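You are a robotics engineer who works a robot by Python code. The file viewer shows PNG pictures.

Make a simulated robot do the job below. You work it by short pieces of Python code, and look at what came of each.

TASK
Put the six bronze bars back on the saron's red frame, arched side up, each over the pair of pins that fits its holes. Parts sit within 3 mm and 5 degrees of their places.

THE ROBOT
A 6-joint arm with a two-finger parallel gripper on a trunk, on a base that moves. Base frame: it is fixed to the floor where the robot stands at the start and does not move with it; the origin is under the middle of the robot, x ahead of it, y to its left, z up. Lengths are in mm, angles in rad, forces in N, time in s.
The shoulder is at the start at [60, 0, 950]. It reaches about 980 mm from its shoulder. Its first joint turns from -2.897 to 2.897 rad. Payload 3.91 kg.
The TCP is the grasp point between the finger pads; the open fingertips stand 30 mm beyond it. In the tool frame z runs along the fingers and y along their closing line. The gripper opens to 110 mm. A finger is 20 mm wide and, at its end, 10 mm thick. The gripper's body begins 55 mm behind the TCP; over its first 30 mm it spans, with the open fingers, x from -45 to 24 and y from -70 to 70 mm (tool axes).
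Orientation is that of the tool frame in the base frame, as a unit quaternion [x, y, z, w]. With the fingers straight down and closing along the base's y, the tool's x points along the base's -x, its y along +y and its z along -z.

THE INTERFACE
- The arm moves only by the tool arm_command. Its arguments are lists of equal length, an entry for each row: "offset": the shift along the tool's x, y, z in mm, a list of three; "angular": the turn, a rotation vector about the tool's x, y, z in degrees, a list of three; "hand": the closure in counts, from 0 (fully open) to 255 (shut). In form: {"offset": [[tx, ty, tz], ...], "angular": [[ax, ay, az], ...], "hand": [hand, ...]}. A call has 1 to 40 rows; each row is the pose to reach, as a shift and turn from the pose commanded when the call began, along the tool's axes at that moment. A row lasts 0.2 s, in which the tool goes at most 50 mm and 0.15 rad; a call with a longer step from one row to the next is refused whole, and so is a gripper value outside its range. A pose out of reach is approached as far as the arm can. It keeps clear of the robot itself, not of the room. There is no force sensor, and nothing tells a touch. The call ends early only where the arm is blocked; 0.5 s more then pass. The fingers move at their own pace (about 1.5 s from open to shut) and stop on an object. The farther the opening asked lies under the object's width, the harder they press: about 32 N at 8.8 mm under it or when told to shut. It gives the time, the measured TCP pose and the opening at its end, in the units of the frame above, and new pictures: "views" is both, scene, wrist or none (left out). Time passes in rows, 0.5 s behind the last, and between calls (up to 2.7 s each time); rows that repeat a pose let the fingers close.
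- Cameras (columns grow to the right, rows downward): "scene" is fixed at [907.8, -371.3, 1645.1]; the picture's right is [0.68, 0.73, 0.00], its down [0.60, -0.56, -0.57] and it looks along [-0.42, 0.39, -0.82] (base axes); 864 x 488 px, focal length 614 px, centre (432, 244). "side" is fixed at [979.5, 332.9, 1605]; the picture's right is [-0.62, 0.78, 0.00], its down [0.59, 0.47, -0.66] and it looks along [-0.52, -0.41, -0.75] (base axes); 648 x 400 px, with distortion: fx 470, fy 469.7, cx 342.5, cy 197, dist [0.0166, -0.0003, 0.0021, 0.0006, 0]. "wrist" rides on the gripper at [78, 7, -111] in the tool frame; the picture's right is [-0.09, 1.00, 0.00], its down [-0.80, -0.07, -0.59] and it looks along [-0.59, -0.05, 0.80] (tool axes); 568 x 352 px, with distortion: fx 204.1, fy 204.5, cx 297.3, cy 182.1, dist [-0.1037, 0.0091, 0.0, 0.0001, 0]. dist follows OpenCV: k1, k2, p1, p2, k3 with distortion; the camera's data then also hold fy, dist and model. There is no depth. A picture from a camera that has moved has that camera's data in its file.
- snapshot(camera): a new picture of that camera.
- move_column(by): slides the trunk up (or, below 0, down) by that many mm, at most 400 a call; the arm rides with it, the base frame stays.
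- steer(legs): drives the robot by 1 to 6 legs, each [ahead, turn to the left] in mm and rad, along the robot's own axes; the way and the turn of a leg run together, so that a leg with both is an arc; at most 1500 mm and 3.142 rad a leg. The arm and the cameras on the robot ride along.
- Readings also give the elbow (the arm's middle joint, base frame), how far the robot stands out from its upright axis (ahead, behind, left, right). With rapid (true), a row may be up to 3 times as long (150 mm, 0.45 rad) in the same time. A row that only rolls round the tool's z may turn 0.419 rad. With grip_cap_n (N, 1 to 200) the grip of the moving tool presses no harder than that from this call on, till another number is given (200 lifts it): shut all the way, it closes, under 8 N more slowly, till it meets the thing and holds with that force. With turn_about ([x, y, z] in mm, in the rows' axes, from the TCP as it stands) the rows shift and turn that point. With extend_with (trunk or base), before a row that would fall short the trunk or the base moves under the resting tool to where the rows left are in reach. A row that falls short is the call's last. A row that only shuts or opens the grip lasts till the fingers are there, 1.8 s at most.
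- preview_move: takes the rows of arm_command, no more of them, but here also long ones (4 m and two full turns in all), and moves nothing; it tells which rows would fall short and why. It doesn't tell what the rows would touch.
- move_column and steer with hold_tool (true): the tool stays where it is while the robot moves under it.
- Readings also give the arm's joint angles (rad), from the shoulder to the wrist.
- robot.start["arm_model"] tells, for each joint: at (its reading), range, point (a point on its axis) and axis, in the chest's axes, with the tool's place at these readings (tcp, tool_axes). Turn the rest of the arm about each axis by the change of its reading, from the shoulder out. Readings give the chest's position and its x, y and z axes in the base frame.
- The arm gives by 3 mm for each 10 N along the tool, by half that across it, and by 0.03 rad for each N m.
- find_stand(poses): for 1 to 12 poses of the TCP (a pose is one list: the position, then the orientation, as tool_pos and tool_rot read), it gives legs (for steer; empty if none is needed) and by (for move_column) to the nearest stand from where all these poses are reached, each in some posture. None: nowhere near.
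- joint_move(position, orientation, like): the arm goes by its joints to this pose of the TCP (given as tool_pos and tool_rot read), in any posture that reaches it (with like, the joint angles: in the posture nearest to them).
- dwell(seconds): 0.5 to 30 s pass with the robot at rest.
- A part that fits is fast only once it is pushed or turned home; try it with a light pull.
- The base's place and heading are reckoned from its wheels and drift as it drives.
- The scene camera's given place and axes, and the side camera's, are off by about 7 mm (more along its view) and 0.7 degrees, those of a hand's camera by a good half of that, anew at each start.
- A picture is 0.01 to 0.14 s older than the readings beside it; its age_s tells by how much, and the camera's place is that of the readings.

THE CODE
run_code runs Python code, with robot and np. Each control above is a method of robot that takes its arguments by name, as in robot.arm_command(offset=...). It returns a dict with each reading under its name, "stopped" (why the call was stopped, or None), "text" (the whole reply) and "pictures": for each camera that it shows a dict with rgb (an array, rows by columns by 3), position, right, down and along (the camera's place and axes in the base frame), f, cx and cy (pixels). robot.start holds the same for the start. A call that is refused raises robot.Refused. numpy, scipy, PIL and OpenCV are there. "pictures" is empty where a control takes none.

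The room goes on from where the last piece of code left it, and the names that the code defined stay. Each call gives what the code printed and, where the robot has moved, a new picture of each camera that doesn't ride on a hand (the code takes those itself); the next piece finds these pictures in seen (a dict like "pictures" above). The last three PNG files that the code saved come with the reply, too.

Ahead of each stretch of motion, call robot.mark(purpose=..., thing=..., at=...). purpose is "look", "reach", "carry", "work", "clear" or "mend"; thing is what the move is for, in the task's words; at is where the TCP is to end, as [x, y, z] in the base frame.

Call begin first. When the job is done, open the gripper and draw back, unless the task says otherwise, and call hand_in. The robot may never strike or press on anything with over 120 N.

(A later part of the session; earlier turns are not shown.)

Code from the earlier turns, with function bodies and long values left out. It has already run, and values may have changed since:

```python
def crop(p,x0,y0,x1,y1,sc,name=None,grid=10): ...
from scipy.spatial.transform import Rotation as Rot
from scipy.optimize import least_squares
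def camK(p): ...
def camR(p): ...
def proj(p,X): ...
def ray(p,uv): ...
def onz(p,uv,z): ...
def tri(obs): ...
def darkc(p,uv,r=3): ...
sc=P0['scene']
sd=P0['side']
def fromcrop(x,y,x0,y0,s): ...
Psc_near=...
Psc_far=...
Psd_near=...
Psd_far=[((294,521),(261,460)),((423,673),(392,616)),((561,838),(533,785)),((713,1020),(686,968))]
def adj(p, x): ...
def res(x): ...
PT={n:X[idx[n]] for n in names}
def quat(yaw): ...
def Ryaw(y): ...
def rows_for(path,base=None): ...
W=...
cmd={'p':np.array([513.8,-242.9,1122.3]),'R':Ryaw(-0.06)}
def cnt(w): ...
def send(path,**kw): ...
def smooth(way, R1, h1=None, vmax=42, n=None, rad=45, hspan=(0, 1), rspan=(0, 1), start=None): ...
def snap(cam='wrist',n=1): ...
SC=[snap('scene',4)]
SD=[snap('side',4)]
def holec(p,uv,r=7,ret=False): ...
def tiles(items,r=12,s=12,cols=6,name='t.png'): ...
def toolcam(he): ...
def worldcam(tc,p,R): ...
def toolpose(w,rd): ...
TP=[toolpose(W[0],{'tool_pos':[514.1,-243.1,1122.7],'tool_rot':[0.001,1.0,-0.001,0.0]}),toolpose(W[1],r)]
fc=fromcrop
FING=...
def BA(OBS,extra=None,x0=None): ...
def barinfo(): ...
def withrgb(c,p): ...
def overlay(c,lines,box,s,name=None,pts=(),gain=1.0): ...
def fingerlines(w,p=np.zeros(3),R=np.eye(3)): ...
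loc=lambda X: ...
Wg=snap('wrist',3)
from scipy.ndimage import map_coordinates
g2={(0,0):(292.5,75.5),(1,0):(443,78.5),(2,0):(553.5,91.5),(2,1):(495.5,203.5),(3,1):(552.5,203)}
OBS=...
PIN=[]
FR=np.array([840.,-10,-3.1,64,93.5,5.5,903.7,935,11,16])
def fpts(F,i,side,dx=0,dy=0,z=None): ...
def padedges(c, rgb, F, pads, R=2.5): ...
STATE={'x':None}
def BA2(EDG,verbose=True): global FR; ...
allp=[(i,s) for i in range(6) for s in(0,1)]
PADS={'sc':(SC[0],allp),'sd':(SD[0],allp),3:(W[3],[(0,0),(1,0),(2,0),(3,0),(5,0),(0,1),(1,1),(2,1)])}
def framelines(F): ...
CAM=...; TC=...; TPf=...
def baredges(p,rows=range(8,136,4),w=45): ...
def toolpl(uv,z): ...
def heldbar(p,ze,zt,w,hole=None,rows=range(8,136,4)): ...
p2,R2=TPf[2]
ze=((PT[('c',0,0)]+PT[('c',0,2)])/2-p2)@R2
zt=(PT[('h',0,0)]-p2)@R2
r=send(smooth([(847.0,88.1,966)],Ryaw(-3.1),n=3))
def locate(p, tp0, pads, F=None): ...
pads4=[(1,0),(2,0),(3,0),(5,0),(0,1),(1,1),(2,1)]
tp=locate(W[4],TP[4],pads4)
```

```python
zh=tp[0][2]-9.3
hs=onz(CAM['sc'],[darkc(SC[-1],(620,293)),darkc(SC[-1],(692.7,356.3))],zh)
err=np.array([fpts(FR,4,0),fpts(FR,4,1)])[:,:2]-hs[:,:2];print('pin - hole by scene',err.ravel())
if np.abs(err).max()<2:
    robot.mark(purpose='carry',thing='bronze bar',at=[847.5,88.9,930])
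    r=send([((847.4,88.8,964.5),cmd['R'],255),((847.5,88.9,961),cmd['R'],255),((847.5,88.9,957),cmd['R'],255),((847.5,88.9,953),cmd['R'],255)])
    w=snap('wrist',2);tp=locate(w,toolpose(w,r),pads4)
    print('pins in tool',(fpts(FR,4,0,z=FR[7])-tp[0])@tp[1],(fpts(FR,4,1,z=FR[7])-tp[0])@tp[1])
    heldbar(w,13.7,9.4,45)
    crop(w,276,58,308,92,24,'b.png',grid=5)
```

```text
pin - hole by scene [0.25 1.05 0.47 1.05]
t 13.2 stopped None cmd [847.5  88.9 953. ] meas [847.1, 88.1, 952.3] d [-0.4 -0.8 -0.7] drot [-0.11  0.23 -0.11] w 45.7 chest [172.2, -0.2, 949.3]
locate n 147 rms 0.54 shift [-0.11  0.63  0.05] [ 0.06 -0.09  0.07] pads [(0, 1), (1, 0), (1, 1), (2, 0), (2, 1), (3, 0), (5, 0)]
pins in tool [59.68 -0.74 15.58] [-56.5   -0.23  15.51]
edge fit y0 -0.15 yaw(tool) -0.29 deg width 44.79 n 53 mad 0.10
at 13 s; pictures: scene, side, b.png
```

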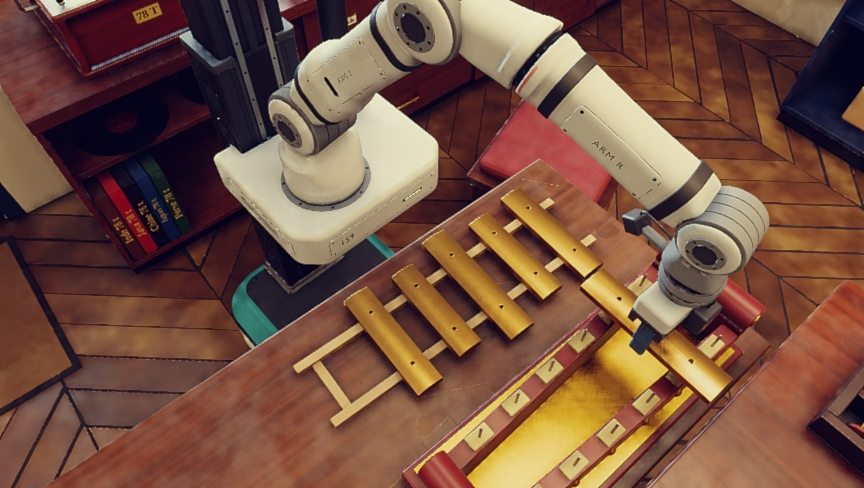

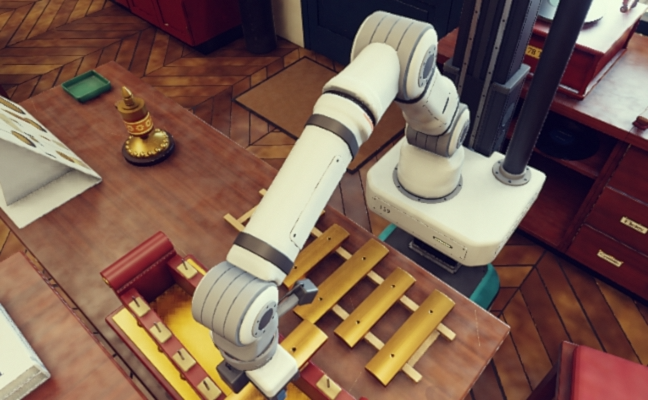

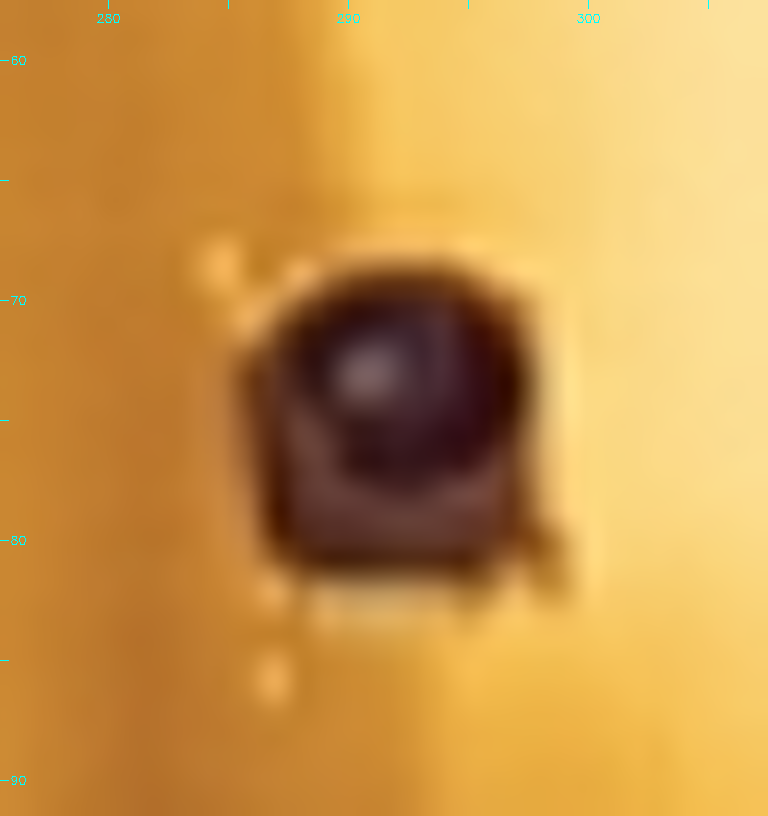

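```python
R_=cmd['R']
r=send([((847.3,88.7,z),R_,255) for z in (947,940,934,930.5,929.2)])
w=snap('wrist',2);tp=locate(w,toolpose(w,r),pads4)
padz=((fpts(FR,4,0)-tp[0])@tp[1])[2];print('pad z in tool',padz)
heldbar(w,13.7,9.4,45);wa=w
if padz<26:
    robot.mark(purpose='clear',thing='bronze bar',at=[847.3,88.7,929.2])
    r=send([(cmd['p'],R_,cnt(54))])
    w=snap('wrist',2);tp=locate(w,toolpose(w,r),pads4);heldbar(w,13.7,9.4,45)
crop(w,60,0,568,240,3.6,'a.png')
tiles([(p,(292,75),n) for p,n in[(wa,'seated'),(w,'open')]],r=14,s=20,cols=2,name='b.png')
```

```text
t 14.2 stopped None cmd [847.3  88.7 929.2] meas [847.1, 87.7, 930.0] d [-0.2 -1.   0.8] drot [ 0.01  0.23 -0.11] w 45.7 chest [172.0, -0.2, 949.4]
locate n 142 rms 0.56 shift [-0.18  0.39 -0.22] [-0.03 -0.04  0.08] pads [(0, 1), (1, 0), (1, 1), (2, 0), (2, 1), (3, 0), (5, 0)]
pad z in tool 25.36180486436082
edge fit y0 -0.18 yaw(tool) -0.28 deg width 44.90 n 53 mad 0.09
t 15.8 stopped None cmd [847.3  88.7 929.2] meas [846.3, 87.6, 929.3] d [-1.  -1.1  0.1] drot [ 0.01  0.23 -0.11] w 53.6 chest [171.8, 0.4, 949.7]
locate n 146 rms 0.55 shift [-0.57  0.8  -0.02] [-0.04 -0.04  0.07] pads [(0, 1), (1, 0), (1, 1), (2, 0), (2, 1), (3, 0), (5, 0)]
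edge fit y0 -0.45 yaw(tool) -0.27 deg width 45.39 n 54 mad 0.09
at 16 s; pictures: scene, side, a.png, b.png
```

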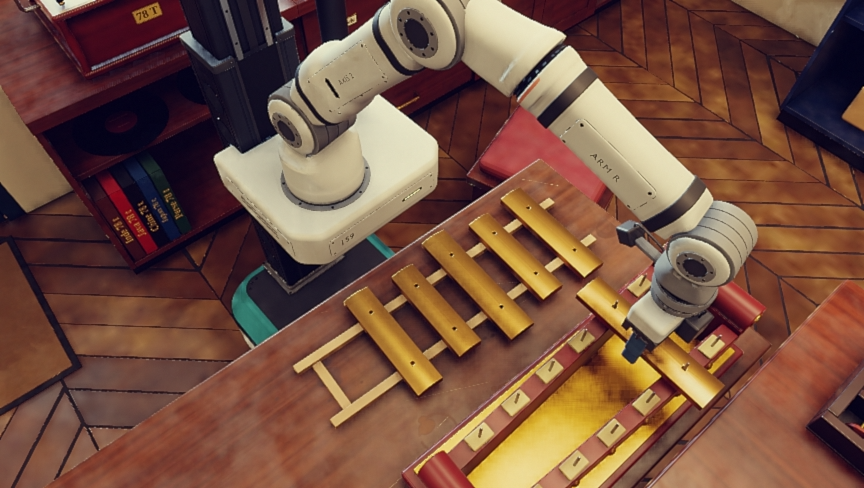

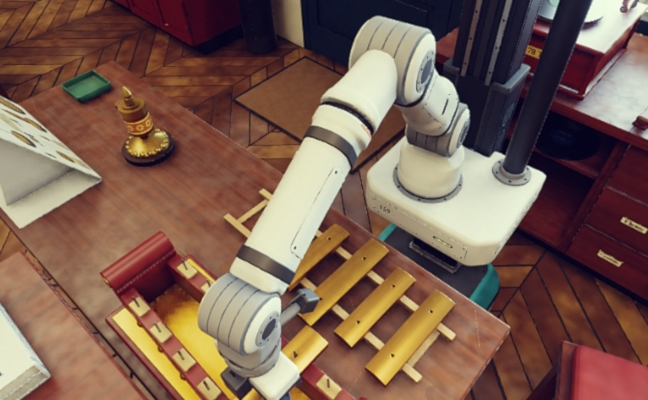

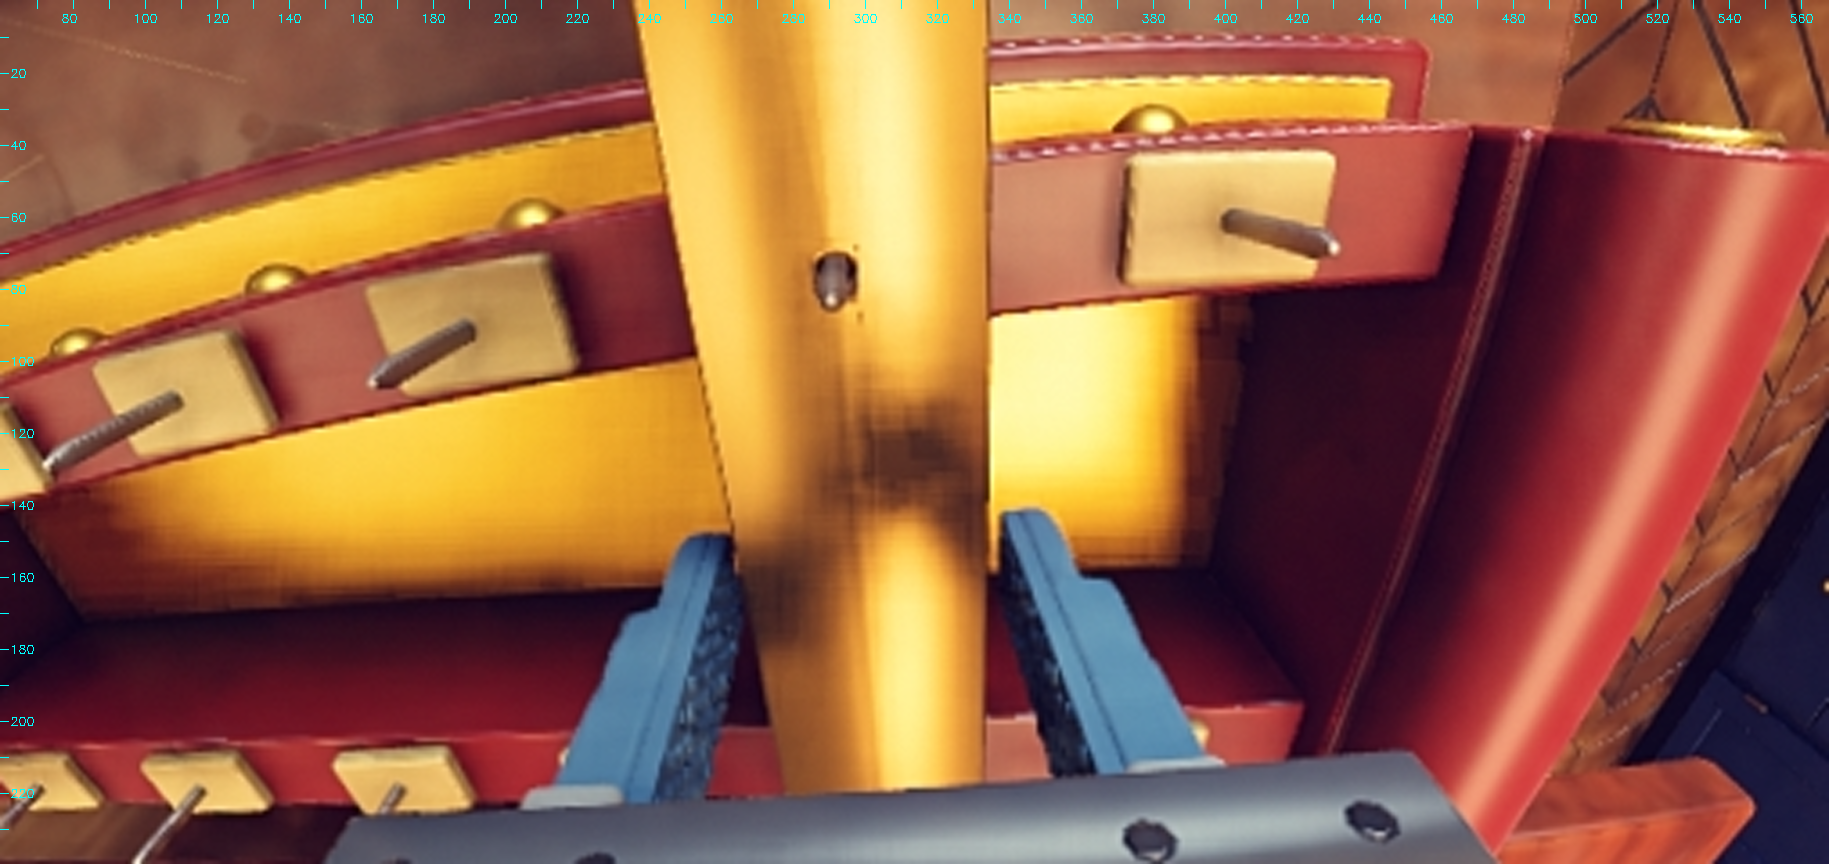

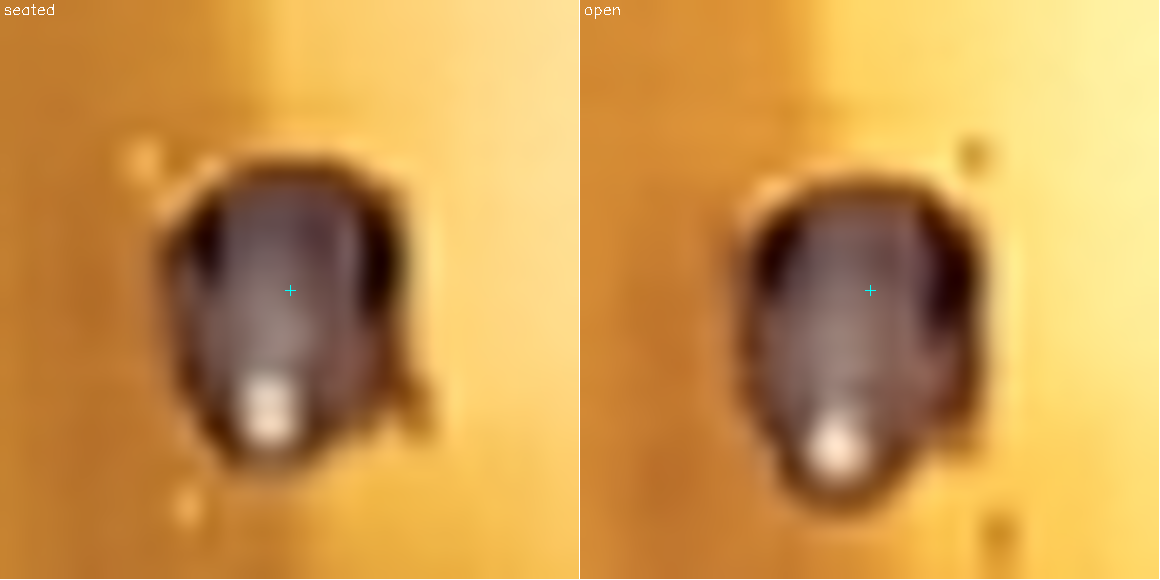

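```python
Wrel=w;tprel=tp
Xc,rr=tri([(CAM[3],(456.6,28.8)),(worldcam(TC,*tprel),(530.5,36.5)),(CAM[0],(502.9,205.1))])
RF=Rot.from_euler('z',FR[2],degrees=True);floc=lambda X:RF.inv().apply(np.array(X)-[FR[0],FR[1],0])
print('scroll cap',floc(Xc),rr,'board',floc(onz(worldcam(TC,*tprel),[(467,36),(457,76)],901)),'slot5 y',2.5*FR[3])
def barpose(i):
    c=np.array([PT[('c',i,j)] for j in range(4)]);h0,h1=PT[('h',i,0)],PT[('h',i,1)]
    return (c.mean(0)+(h0+h1)/2)/2,c[:,2].mean(),(h0[2]+h1[2])/2
WID={2:41,4:42,1:43,5:44,0:45,3:46};SLOT={2:0,4:1,1:2,5:3,0:4,3:5}
ZRAIL=812.2;HB={}
def goto_bar(i):
    c,ze,zt=barpose(i);g=np.array([c[0]-.3,c[1]+.3,838.8]);p=cmd['p'].copy()
    robot.mark(purpose='clear',thing='bronze bar',at=[p[0],p[1],975])
    path=smooth([(p[0],p[1],1000),(g[0]+60,g[1]+(p[1]-g[1])*.25,990),(g[0],g[1],925),g],Ryaw(-4.75),cnt(WID[i]+20),rad=45,hspan=(.2,.6),rspan=(.2,.7))
    robot.mark(purpose='reach',thing='bronze bar',at=g.tolist())
    for q,R,h in path: print(q.round(0),end=' ')
    print()
    return send(path)
def measure_on_rack(i,w,r):
    c,ze,zt=barpose(i);tp=toolpose(w,r);zeT,ztT=tp[0][2]-ze,tp[0][2]-zt
    e=heldbar(w,zeT,ztT,WID[i]);zeT=TC['position'][2]+(zeT-TC['position'][2])*(WID[i]/e[2])
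    sp=FR[4]+FR[5]*SLOT[i];uv=proj(TC,[sp/2,e[0],ztT])[0]
    uv=holec(w,uv,10);ztT=zeT-(zt-ze)
    e,h=heldbar(w,zeT,ztT,WID[i],uv)
    print('ze',zeT,'by readings',tp[0][2]-ze,'centre x',h[0]-sp/2)
    return dict(e=e,h=h,uv=uv,ze=zeT,zt=ztT,zb=zeT+ze-ZRAIL,sp=sp)
r=goto_bar(5);w=snap('wrist',2);m=measure_on_rack(5,w,r)
if r['stopped'] is None and abs(m['e'][0])<2.5 and abs(m['h'][0]-m['sp']/2)<4:
    r=send([(cmd['p'],cmd['R'],255)]);w=snap('wrist',2);HB[5]=measure_on_rack(5,w,r);print(HB[5])
crop(w,60,0,568,240,3.6,'a.png')
```

```text
scroll cap [-76.59 227.13 922.34] [array([-1.42,  0.5 ]), array([0.04, 0.47]), array([ 0.53, -0.07])] board [[-74.28 202.66 901.  ]
 [-50.74 202.18 901.  ]] slot5 y 160.23817400801093
[847.  89. 939.] [847.  89. 963.] [830.  96. 993.] [794. 111. 997.] [757. 127. 995.] [721. 143. 993.] [684. 158. 988.] [651. 172. 972.] [625. 184. 944.] [609. 190. 908.] [606. 192. 871.] [606. 192. 848.] [606. 192. 839.] 
t 18.9 stopped None cmd [605.83 191.88 838.8 ] meas [605.2, 191.8, 838.3] d [-0.63 -0.08 -0.5 ] drot [ 0.11 -0.12 -0.18] w 64.0 chest [171.7, 0.3, 949.8]
edge fit y0 -1.18 yaw(tool) -0.18 deg width 44.65 n 54 mad 0.06
edge fit y0 -1.12 yaw(tool) -0.18 deg width 44.00 n 54 mad 0.06
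hole in tool [53.99 -1.08  8.84] axis y there -1.2879777243167747
ze 14.021027898475992 by readings 15.796122993899303 centre x -1.3231475383418356
t 20.1 stopped None cmd [605.83 191.88 838.8 ] meas [605.3, 191.7, 838.1] d [-0.53 -0.18 -0.7 ] drot [ 0.11 -0.12 -0.18] w 45.0 chest [171.7, 0.4, 949.8]
edge fit y0 -0.42 yaw(tool) 0.09 deg width 44.31 n 56 mad 0.10
edge fit y0 -0.40 yaw(tool) 0.09 deg width 44.00 n 56 mad 0.10
hole in tool [54.22 -0.21  9.57] axis y there -0.3168277656850237
ze 14.74891723473253 by readings 15.591866624370937 centre x -1.0963717367420145
{'e': array([-0.4,  0. , 44. ]), 'h': array([54.22, -0.21,  9.57]), 'uv': array([293.09,  85.41]), 'ze': np.float64(14.74891723473253), 'zt': np.float64(9.572182251141399), 'zb': np.float64(25.65284541280812), 'sp': np.float64(110.63124192640119)}
at 20 s; pictures: scene, side, a.png
```

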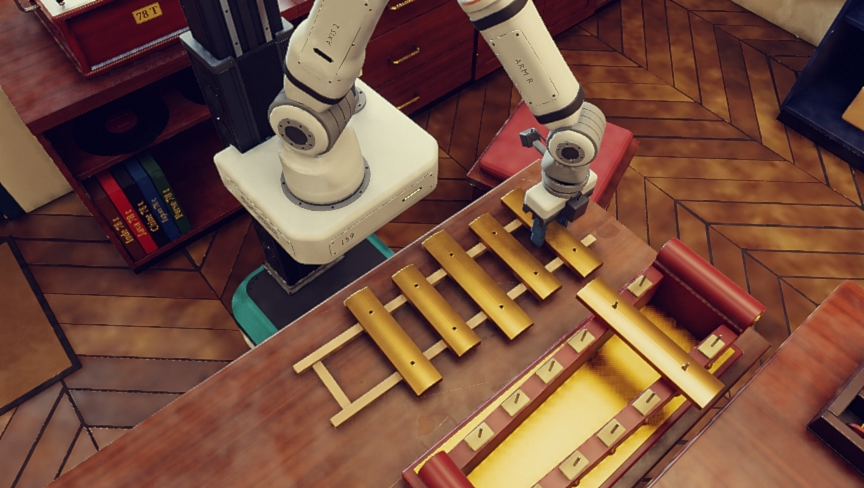

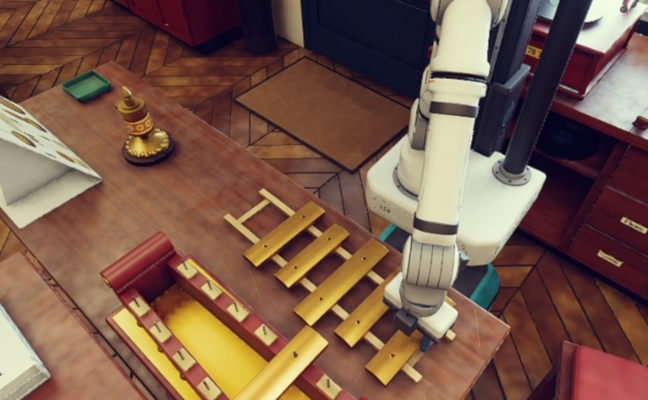

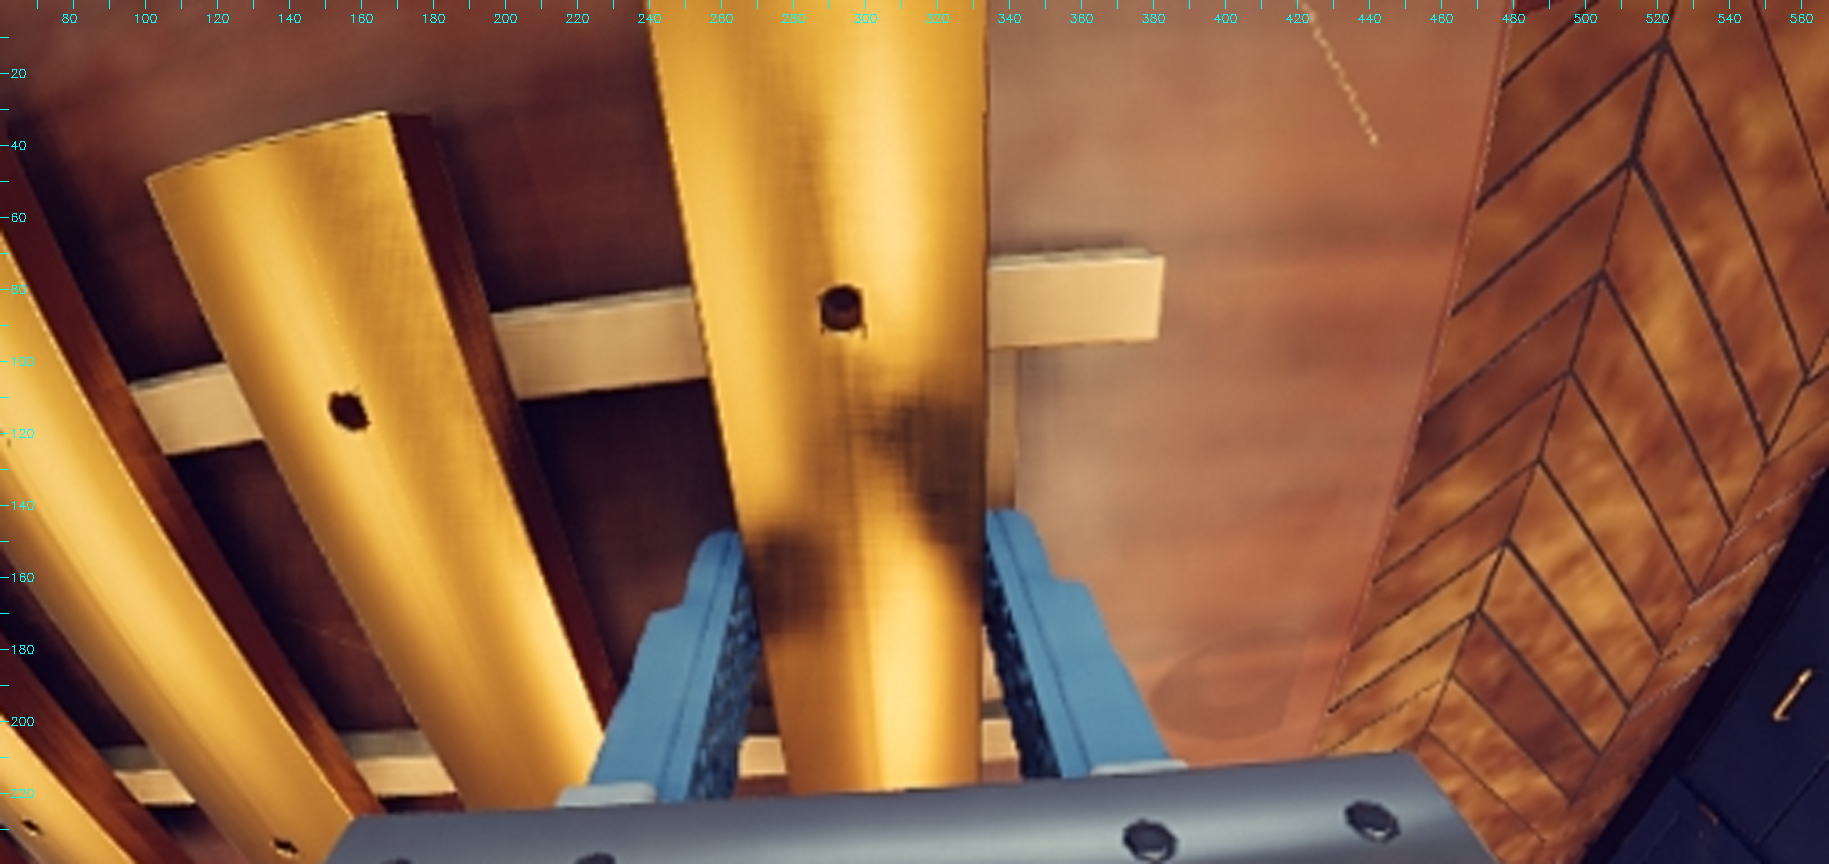

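```python
def target(i):
    m=HB[i];s=SLOT[i];c=(fpts(FR,s,0)+fpts(FR,s,1))/2
    psi=FR[2]+np.degrees(m['e'][1]);R=Ryaw(psi)
    cx=m['h'][0]-m['sp']/2;cy=(m['e'][0]+m['e'][1]*cx)+.5*(m['h'][1]-(m['e'][0]+m['e'][1]*m['h'][0]))
    p=c-R.apply([cx,cy,0]);p[2]=FR[6]+m['zb'];return p,psi,(cx,cy)
def carry(i):
    p,psi,_=target(i);a=cmd['p'].copy();hov=p+[.4,.2,FR[7]-FR[6]+5.5]
    robot.mark(purpose='carry',thing='bronze bar',at=hov.round(1).tolist())
    d=hov-a
    path=smooth([(a[0],a[1],975),(a[0]+d[0]*.35,a[1]+d[1]*.35,1002),(hov[0],hov[1],1002),hov],Ryaw(psi+.1),rad=55,rspan=(.25,.85))
    for q,R,h in path: print(q.round(0),end=' ')
    print()
    return send(path)
PLACED={4}
def check(i,r,show=True):
    s=SLOT[i];m=HB[i];w=snap('wrist',2)
    pads=[(k,sd_) for k in range(6) for sd_ in(0,1) if k!=s and k not in PLACED and not(sd_==1 and abs(k-s)==1)]
    tp=locate(w,toolpose(w,r),pads);e=heldbar(w,m['ze'],m['zt'],WID[i])
    pins=np.array([(fpts(FR,s,k,z=FR[7])-tp[0])@tp[1] for k in(0,1)])
    _,_,(cx,cy)=target(i);holes=np.array([[cx+k*m['sp']/2,cy+k*m['sp']/2*(m['e'][1]+e[1])/2] for k in(1,-1)])
    err=pins[:,:2]-holes;print('pin-hole (tool)',err.ravel(),'gap',pins[:,2]-m['zb'])
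    c=worldcam(TC,*tp)
    if show:
        overlay(withrgb(c,w),framelines(FR),(40,10,540,235),3.7,'a.png')
        u=int(m['uv'][0]),int(m['uv'][1]);box=(u[0]-14,u[1]-16,u[0]+14,u[1]+14)
        overlay(withrgb(c,w),[],box,20,'b.png',pts=[fpts(FR,s,0,z=FR[7])],gain=1.5)
    ps=snap('scene',2);X=np.array([tp[0]+tp[1]@[h[0],h[1],m['zt']] for h in holes]);uv=proj(CAM['sc'],X)
    try:
        hs=onz(CAM['sc'],[darkc(ps,q) for q in uv],X[0,2]);print('scene: pin-hole (world)',(np.array([fpts(FR,s,0),fpts(FR,s,1)])-hs)[:,:2].ravel())
    except Exception as ex: print('scene n/a')
    dw=tp[1]@np.r_[err.mean(0),0];dyaw=-np.degrees((err[0,1]-err[1,1])/m['sp'])
    print('move world',dw[:2],'yaw',round(dyaw,2))
    return dict(dw=dw,dyaw=dyaw,gap=pins[:,2].mean()-m['zb'],err=err,tp=tp,w=w)
r=carry(5);ck=check(5,r)
```

```text
[606. 192. 849.] [606. 192. 873.] [606. 192. 912.] [610. 189. 952.] [632. 173. 982.] [664. 150. 994.] [ 697.  127. 1000.] [ 731.  103. 1002.] [ 764.   80. 1002.] [ 797.   56. 1002.] [828.  34. 995.] [840.  25. 978.] [841.  25. 969.] 
t 23.9 stopped None cmd [841.18  24.77 968.67] meas [840.0, 25.8, 967.9] d [-1.18  1.03 -0.77] drot [-0.   -0.11 -0.02] w 45.0 chest [173.0, -0.2, 948.9]
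locate n 151 rms 0.43 shift [ 0.46 -0.49 -0.53] [ 0.07 -0.07  0.04] pads [(0, 0), (0, 1), (1, 0), (1, 1), (2, 0), (5, 0), (5, 1)]
edge fit y0 0.07 yaw(tool) -0.16 deg width 44.13 n 60 mad 0.11
pin-hole (tool) [-0.2   0.02 -0.2  -0.6 ] gap [4.53 4.8 ]
scene: pin-hole (world) [-0.28  0.11  0.08 -0.25]
move world [ 0.19 -0.3 ] yaw -0.32
at 24 s; pictures: scene, side, a.png, b.png
```

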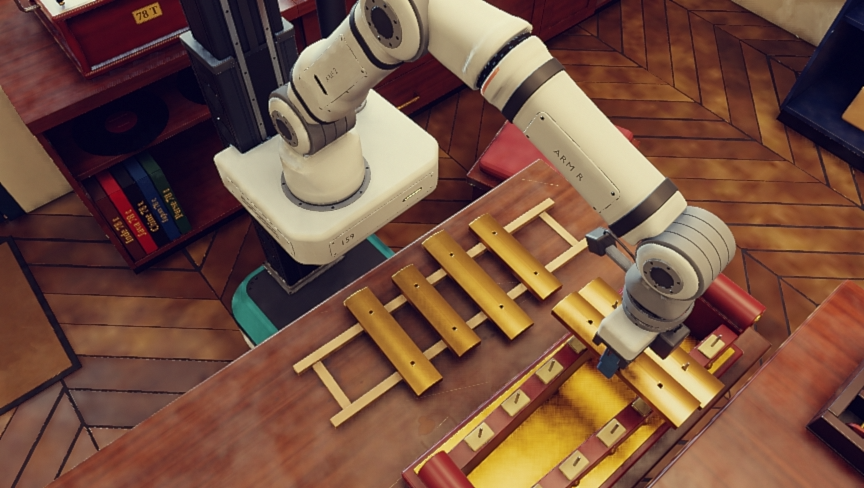

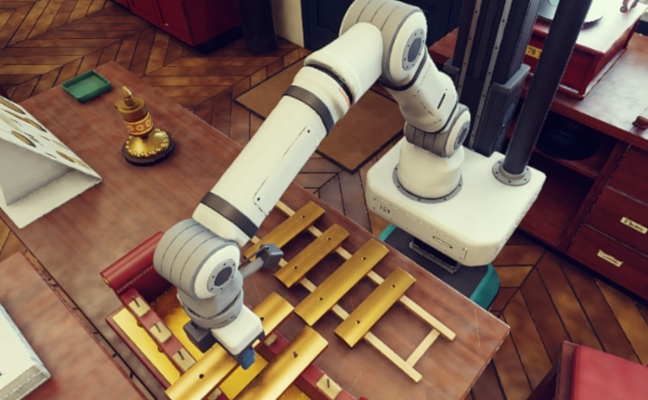

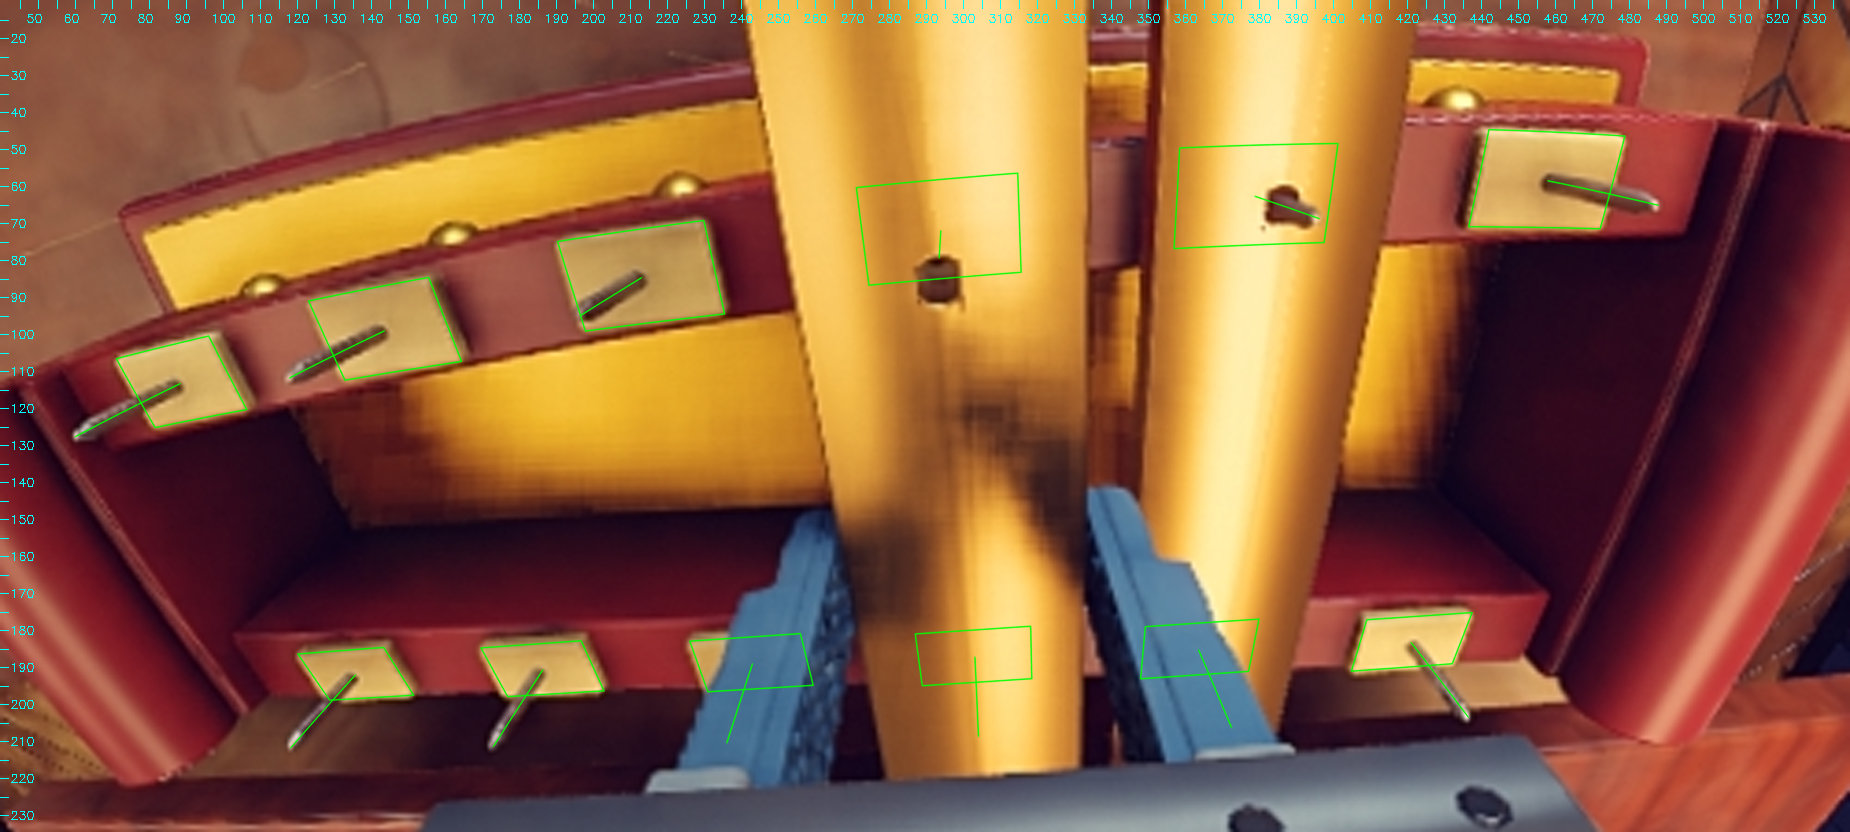

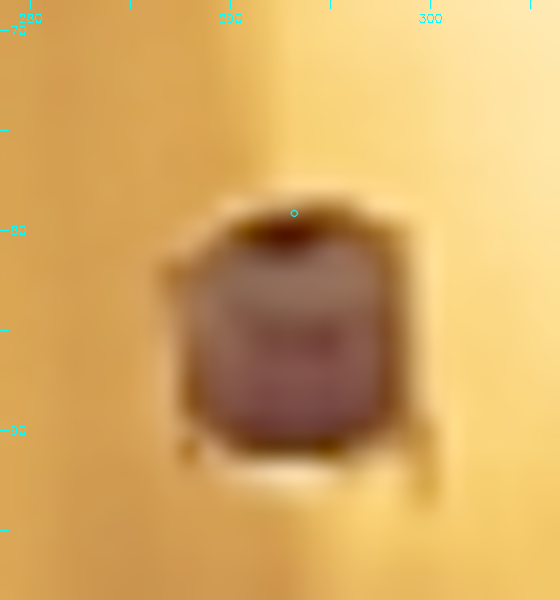

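```python
def insert(i,ck,gain=.7):
    m=HB[i];s=SLOT[i];a=cmd['p'].copy();xy=a[:2]+gain*ck['dw'][:2]
    R=Rot.from_euler('z',gain*ck['dyaw'],degrees=True)*cmd['R'];g=ck['gap'];zs=a[2]-g-(FR[7]-FR[6])-.4
    robot.mark(purpose='carry',thing='bronze bar',at=[xy[0],xy[1],zs])
    zz=[a[2]-g+2.5,a[2]-g-1,a[2]-g-5,a[2]-g-11,a[2]-g-19,a[2]-g-26.5,zs+1.8,zs]
    r=send([((xy[0],xy[1],z),R,255) for z in zz])
    w=snap('wrist',2)
    pads=[(k,sd_) for k in range(6) for sd_ in(0,1) if k!=s and k not in PLACED and not(sd_==1 and abs(k-s)==1)]
    tp=toolpose(w,r)
    try: tp=locate(w,tp,pads)
    except Exception as ex: print('no pads')
    e=heldbar(w,m['ze'],m['zt'],WID[i])
    left=((fpts(FR,s,0)-tp[0])@tp[1])[2]-m['zb'];print('bar bottom above pad',left)
    ok=r['stopped'] is None and left<2 and abs(e[2]-WID[i])<.8
    if ok:
        robot.mark(purpose='clear',thing='bronze bar',at=cmd['p'].tolist())
        r=send([(cmd['p'],R,cnt(r['gripper_width']+6))]);PLACED.add(s)
        w=snap('wrist',2);heldbar(w,m['ze'],m['zt'],WID[i])
    crop(w,60,0,568,240,3.6,'a.png');return ok
insert(5,ck)
```

```text
t 25.8 stopped None cmd [841.31  24.57 931.33] meas [840.0, 25.0, 932.1] d [-1.31  0.43  0.77] drot [-0.   -0.11  0.21] w 45.0 chest [172.9, -0.2, 949.0]
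locate n 136 rms 0.56 shift [ 0.8   0.02 -0.18] [ 0.11 -0.03  0.05] pads [(0, 0), (0, 1), (1, 0), (1, 1), (2, 0), (5, 0), (5, 1)]
edge fit y0 0.05 yaw(tool) -0.15 deg width 44.14 n 61 mad 0.12
bar bottom above pad 1.3031401227446047
t 27.3 stopped None cmd [841.31  24.57 931.33] meas [841.3, 23.8, 931.2] d [-0.01 -0.77 -0.13] drot [ 0.    0.   -0.25] w 50.8 chest [171.4, 0.2, 949.4]
edge fit y0 0.65 yaw(tool) -0.36 deg width 44.83 n 62 mad 0.10
at 27 s; pictures: scene, side, a.png
```

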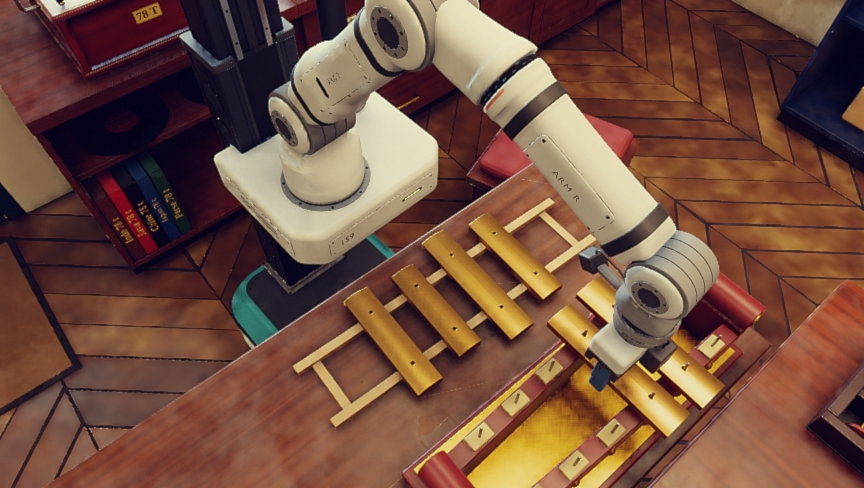

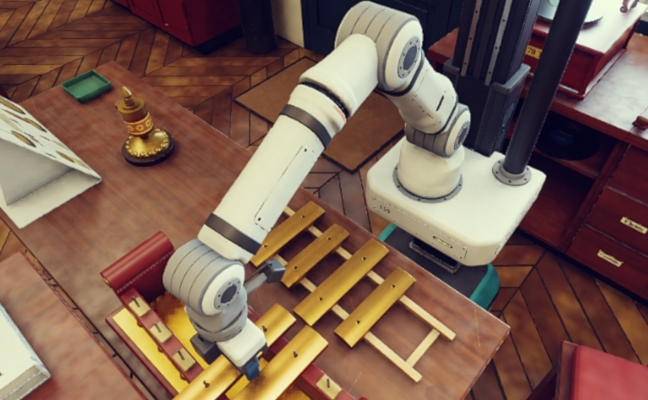

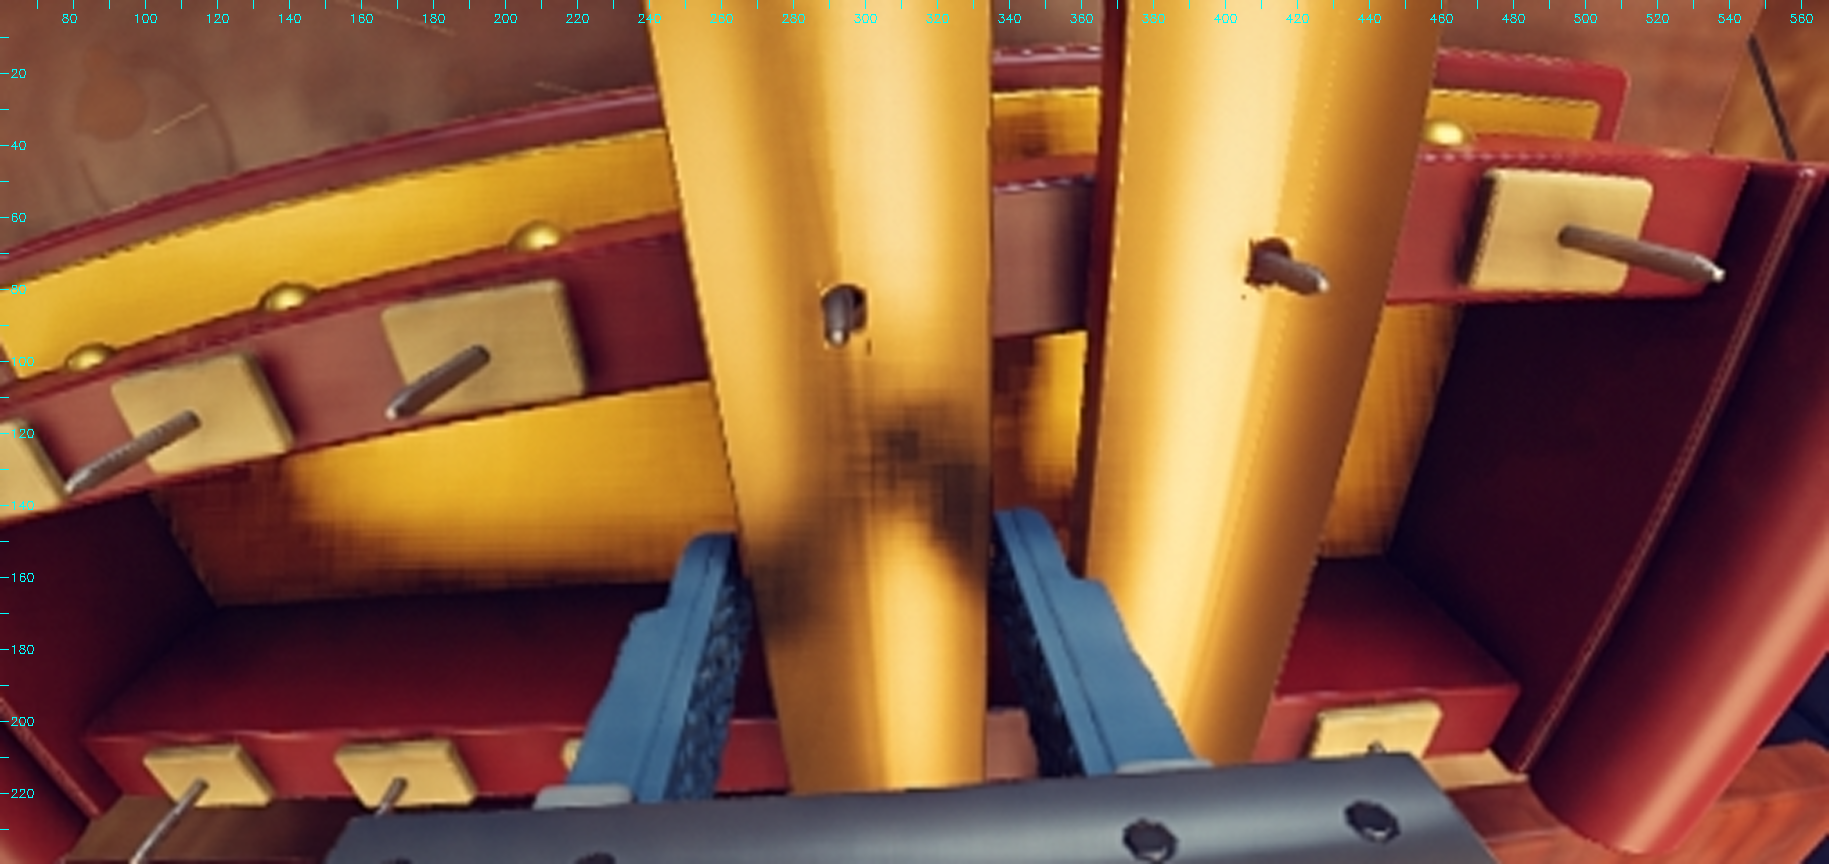

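```python
def onx(c,uv,x):
    v=ray(c,uv);return c['position']+v*((x-c['position'][0])/v[:,0])[:,None]
print('finger (w 68.6)',onx(TC,[fc(1226,90,195,130,8),fc(1335,95,195,130,8),fc(1415,235,195,130,8),fc(1488,250,195,130,8),fc(1725,630,195,130,8)],9.2))
print(onx(TC,[fc(461,152,195,130,8),fc(370,165,195,130,8),fc(298,316,195,130,8),fc(225,340,195,130,8),fc(42,708,195,130,8)],9.2))
Xb,rr=tri([(CAM[3],(425,31.5)),(worldcam(TC,*tprel),(483.5,36.5))]);print('board top edge',floc(Xb),rr)
print('scroll ends',floc(onz(worldcam(TC,*tprel),[(489,36.5)],Xb[2]+2)))
def fetch(i):
    r=goto_bar(i);w=snap('wrist',2);m=measure_on_rack(i,w,r)
    ok=r['stopped'] is None and abs(m['e'][0])<2.5 and abs(m['h'][0]-m['sp']/2)<4
    if ok:
        r=send([(cmd['p'],cmd['R'],255)]);w=snap('wrist',2);HB[i]=measure_on_rack(i,w,r)
        ok=abs(r['gripper_width']-WID[i])<2
    crop(w,60,0,568,240,3.6,'c.png');return ok
fetch(3)
```

```text
finger (w 68.6) [[  9.2   35.53  29.64]
 [  9.2   44.93  27.13]
 [  9.2   44.65   2.22]
 [  9.2   49.46  -0.67]
 [  9.2   49.33 -42.33]]
[[  9.2  -35.28  29.24]
 [  9.2  -43.78  28.22]
 [  9.2  -44.03   2.59]
 [  9.2  -49.37  -0.12]
 [  9.2  -49.4  -39.8 ]]
board top edge [-74.52 209.88 906.33] [array([ 0.02, -0.11]), array([-0.04,  0.16])]
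scroll ends [[-74.84 211.98 908.33]]
[841.  25. 940.] [841.  25. 964.] [823.  25. 993.] [785.  25. 997.] [746.  26. 995.] [708.  27. 993.] [670.  27. 988.] [636.  28. 970.] [610.  28. 941.] [595.  28. 906.] [592.  28. 870.] [592.  28. 847.] [592.  28. 839.] 
t 30.4 stopped None cmd [592.43  28.44 838.8 ] meas [591.7, 29.7, 838.7] d [-0.73  1.26 -0.1 ] drot [ 0.12  0.11 -0.06] w 65.7 chest [171.1, 0.3, 949.5]
edge fit y0 -1.36 yaw(tool) -0.22 deg width 46.51 n 64 mad 0.06
edge fit y0 -1.31 yaw(tool) -0.22 deg width 46.00 n 64 mad 0.06
hole in tool [60.08 -1.39 10.99] axis y there -1.5402653271278133
ze 16.194199047719323 by readings 17.558340852811398 centre x -0.7917604545978278
t 31.7 stopped None cmd [592.43  28.44 838.8 ] meas [591.9, 29.6, 838.5] d [-0.53  1.16 -0.3 ] drot [ 0.12  0.11 -0.06] w 46.6 chest [171.3, 0.3, 949.4]
edge fit y0 -0.23 yaw(tool) -0.15 deg width 46.55 n 63 mad 0.07
edge fit y0 -0.19 yaw(tool) -0.15 deg width 46.00 n 63 mad 0.07
hole in tool [59.78 -0.22 10.67] axis y there -0.34729541742960834
ze 15.880346817450189 by readings 17.355076996262937 centre x -1.0859494903470903
at 32 s; pictures: scene, side, c.png
```

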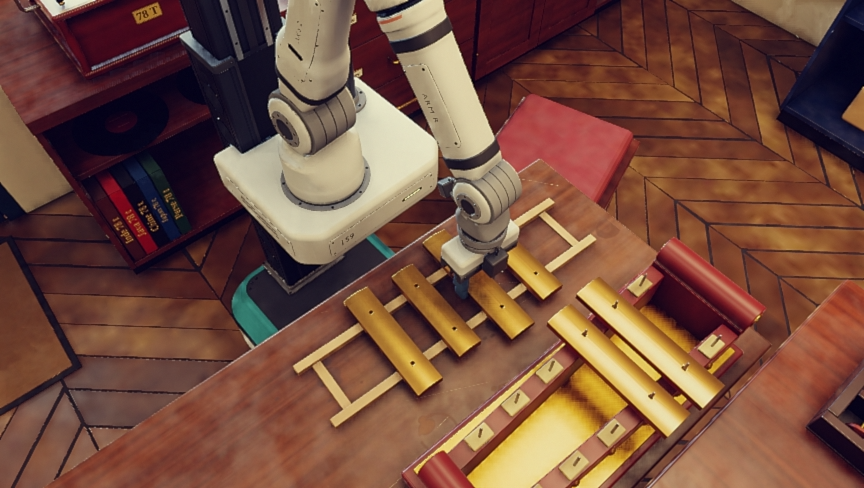

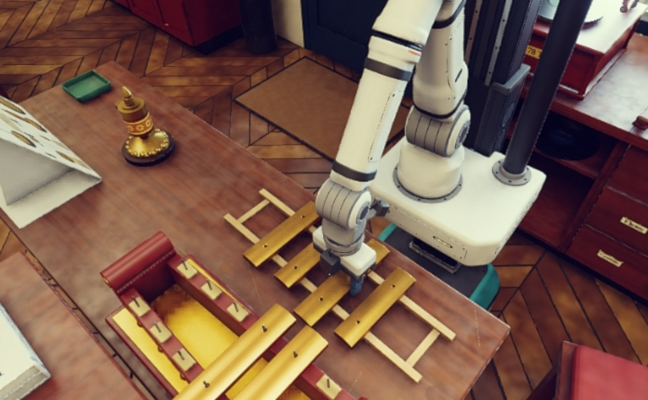

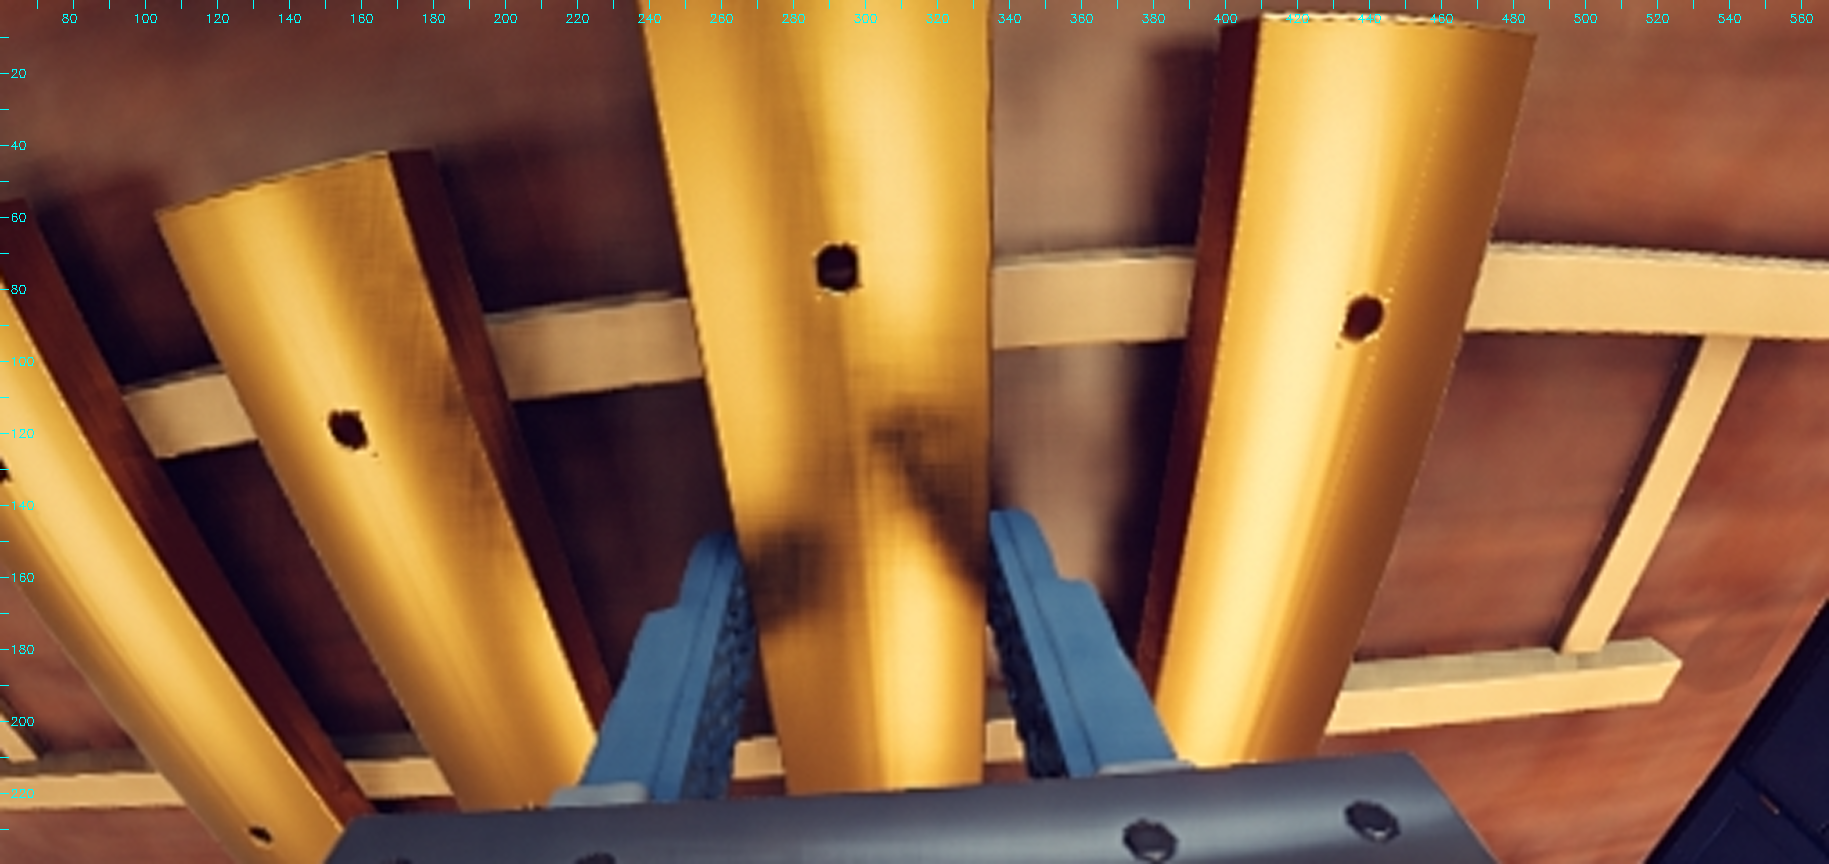

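```python
r=carry(3);ck=check(3,r)
```

```text
[592.  28. 848.] [592.  28. 873.] [592.  28. 911.] [597.  31. 951.] [620.  42. 981.] [655.  59. 993.] [ 691.   76. 1000.] [ 727.   94. 1002.] [ 764.  112. 1002.] [ 800.  130. 1002.] [834. 146. 995.] [847. 152. 977.] [848. 153. 968.] 
t 34.9 stopped None cmd [847.71 152.58 968.13] meas [846.7, 153.1, 967.0] d [-1.01  0.52 -1.13] drot [ 0.01  0.46 -0.23] w 46.6 chest [173.0, 1.2, 949.9]
locate n 119 rms 0.35 shift [0.96 1.27 0.23] [-0.   -0.01  0.09] pads [(0, 0), (0, 1), (1, 0), (1, 1), (2, 0), (2, 1)]
edge fit y0 0.09 yaw(tool) -0.33 deg width 46.09 n 64 mad 0.11
pin-hole (tool) [ 0.2  -1.88  0.2  -2.18] gap [5.14 4.4 ]
scene: pin-hole (world) [-1.26  0.89 -0.65  1.37]
move world [-0.3  -2.02] yaw -0.14
at 35 s; pictures: scene, side, a.png, b.png
```

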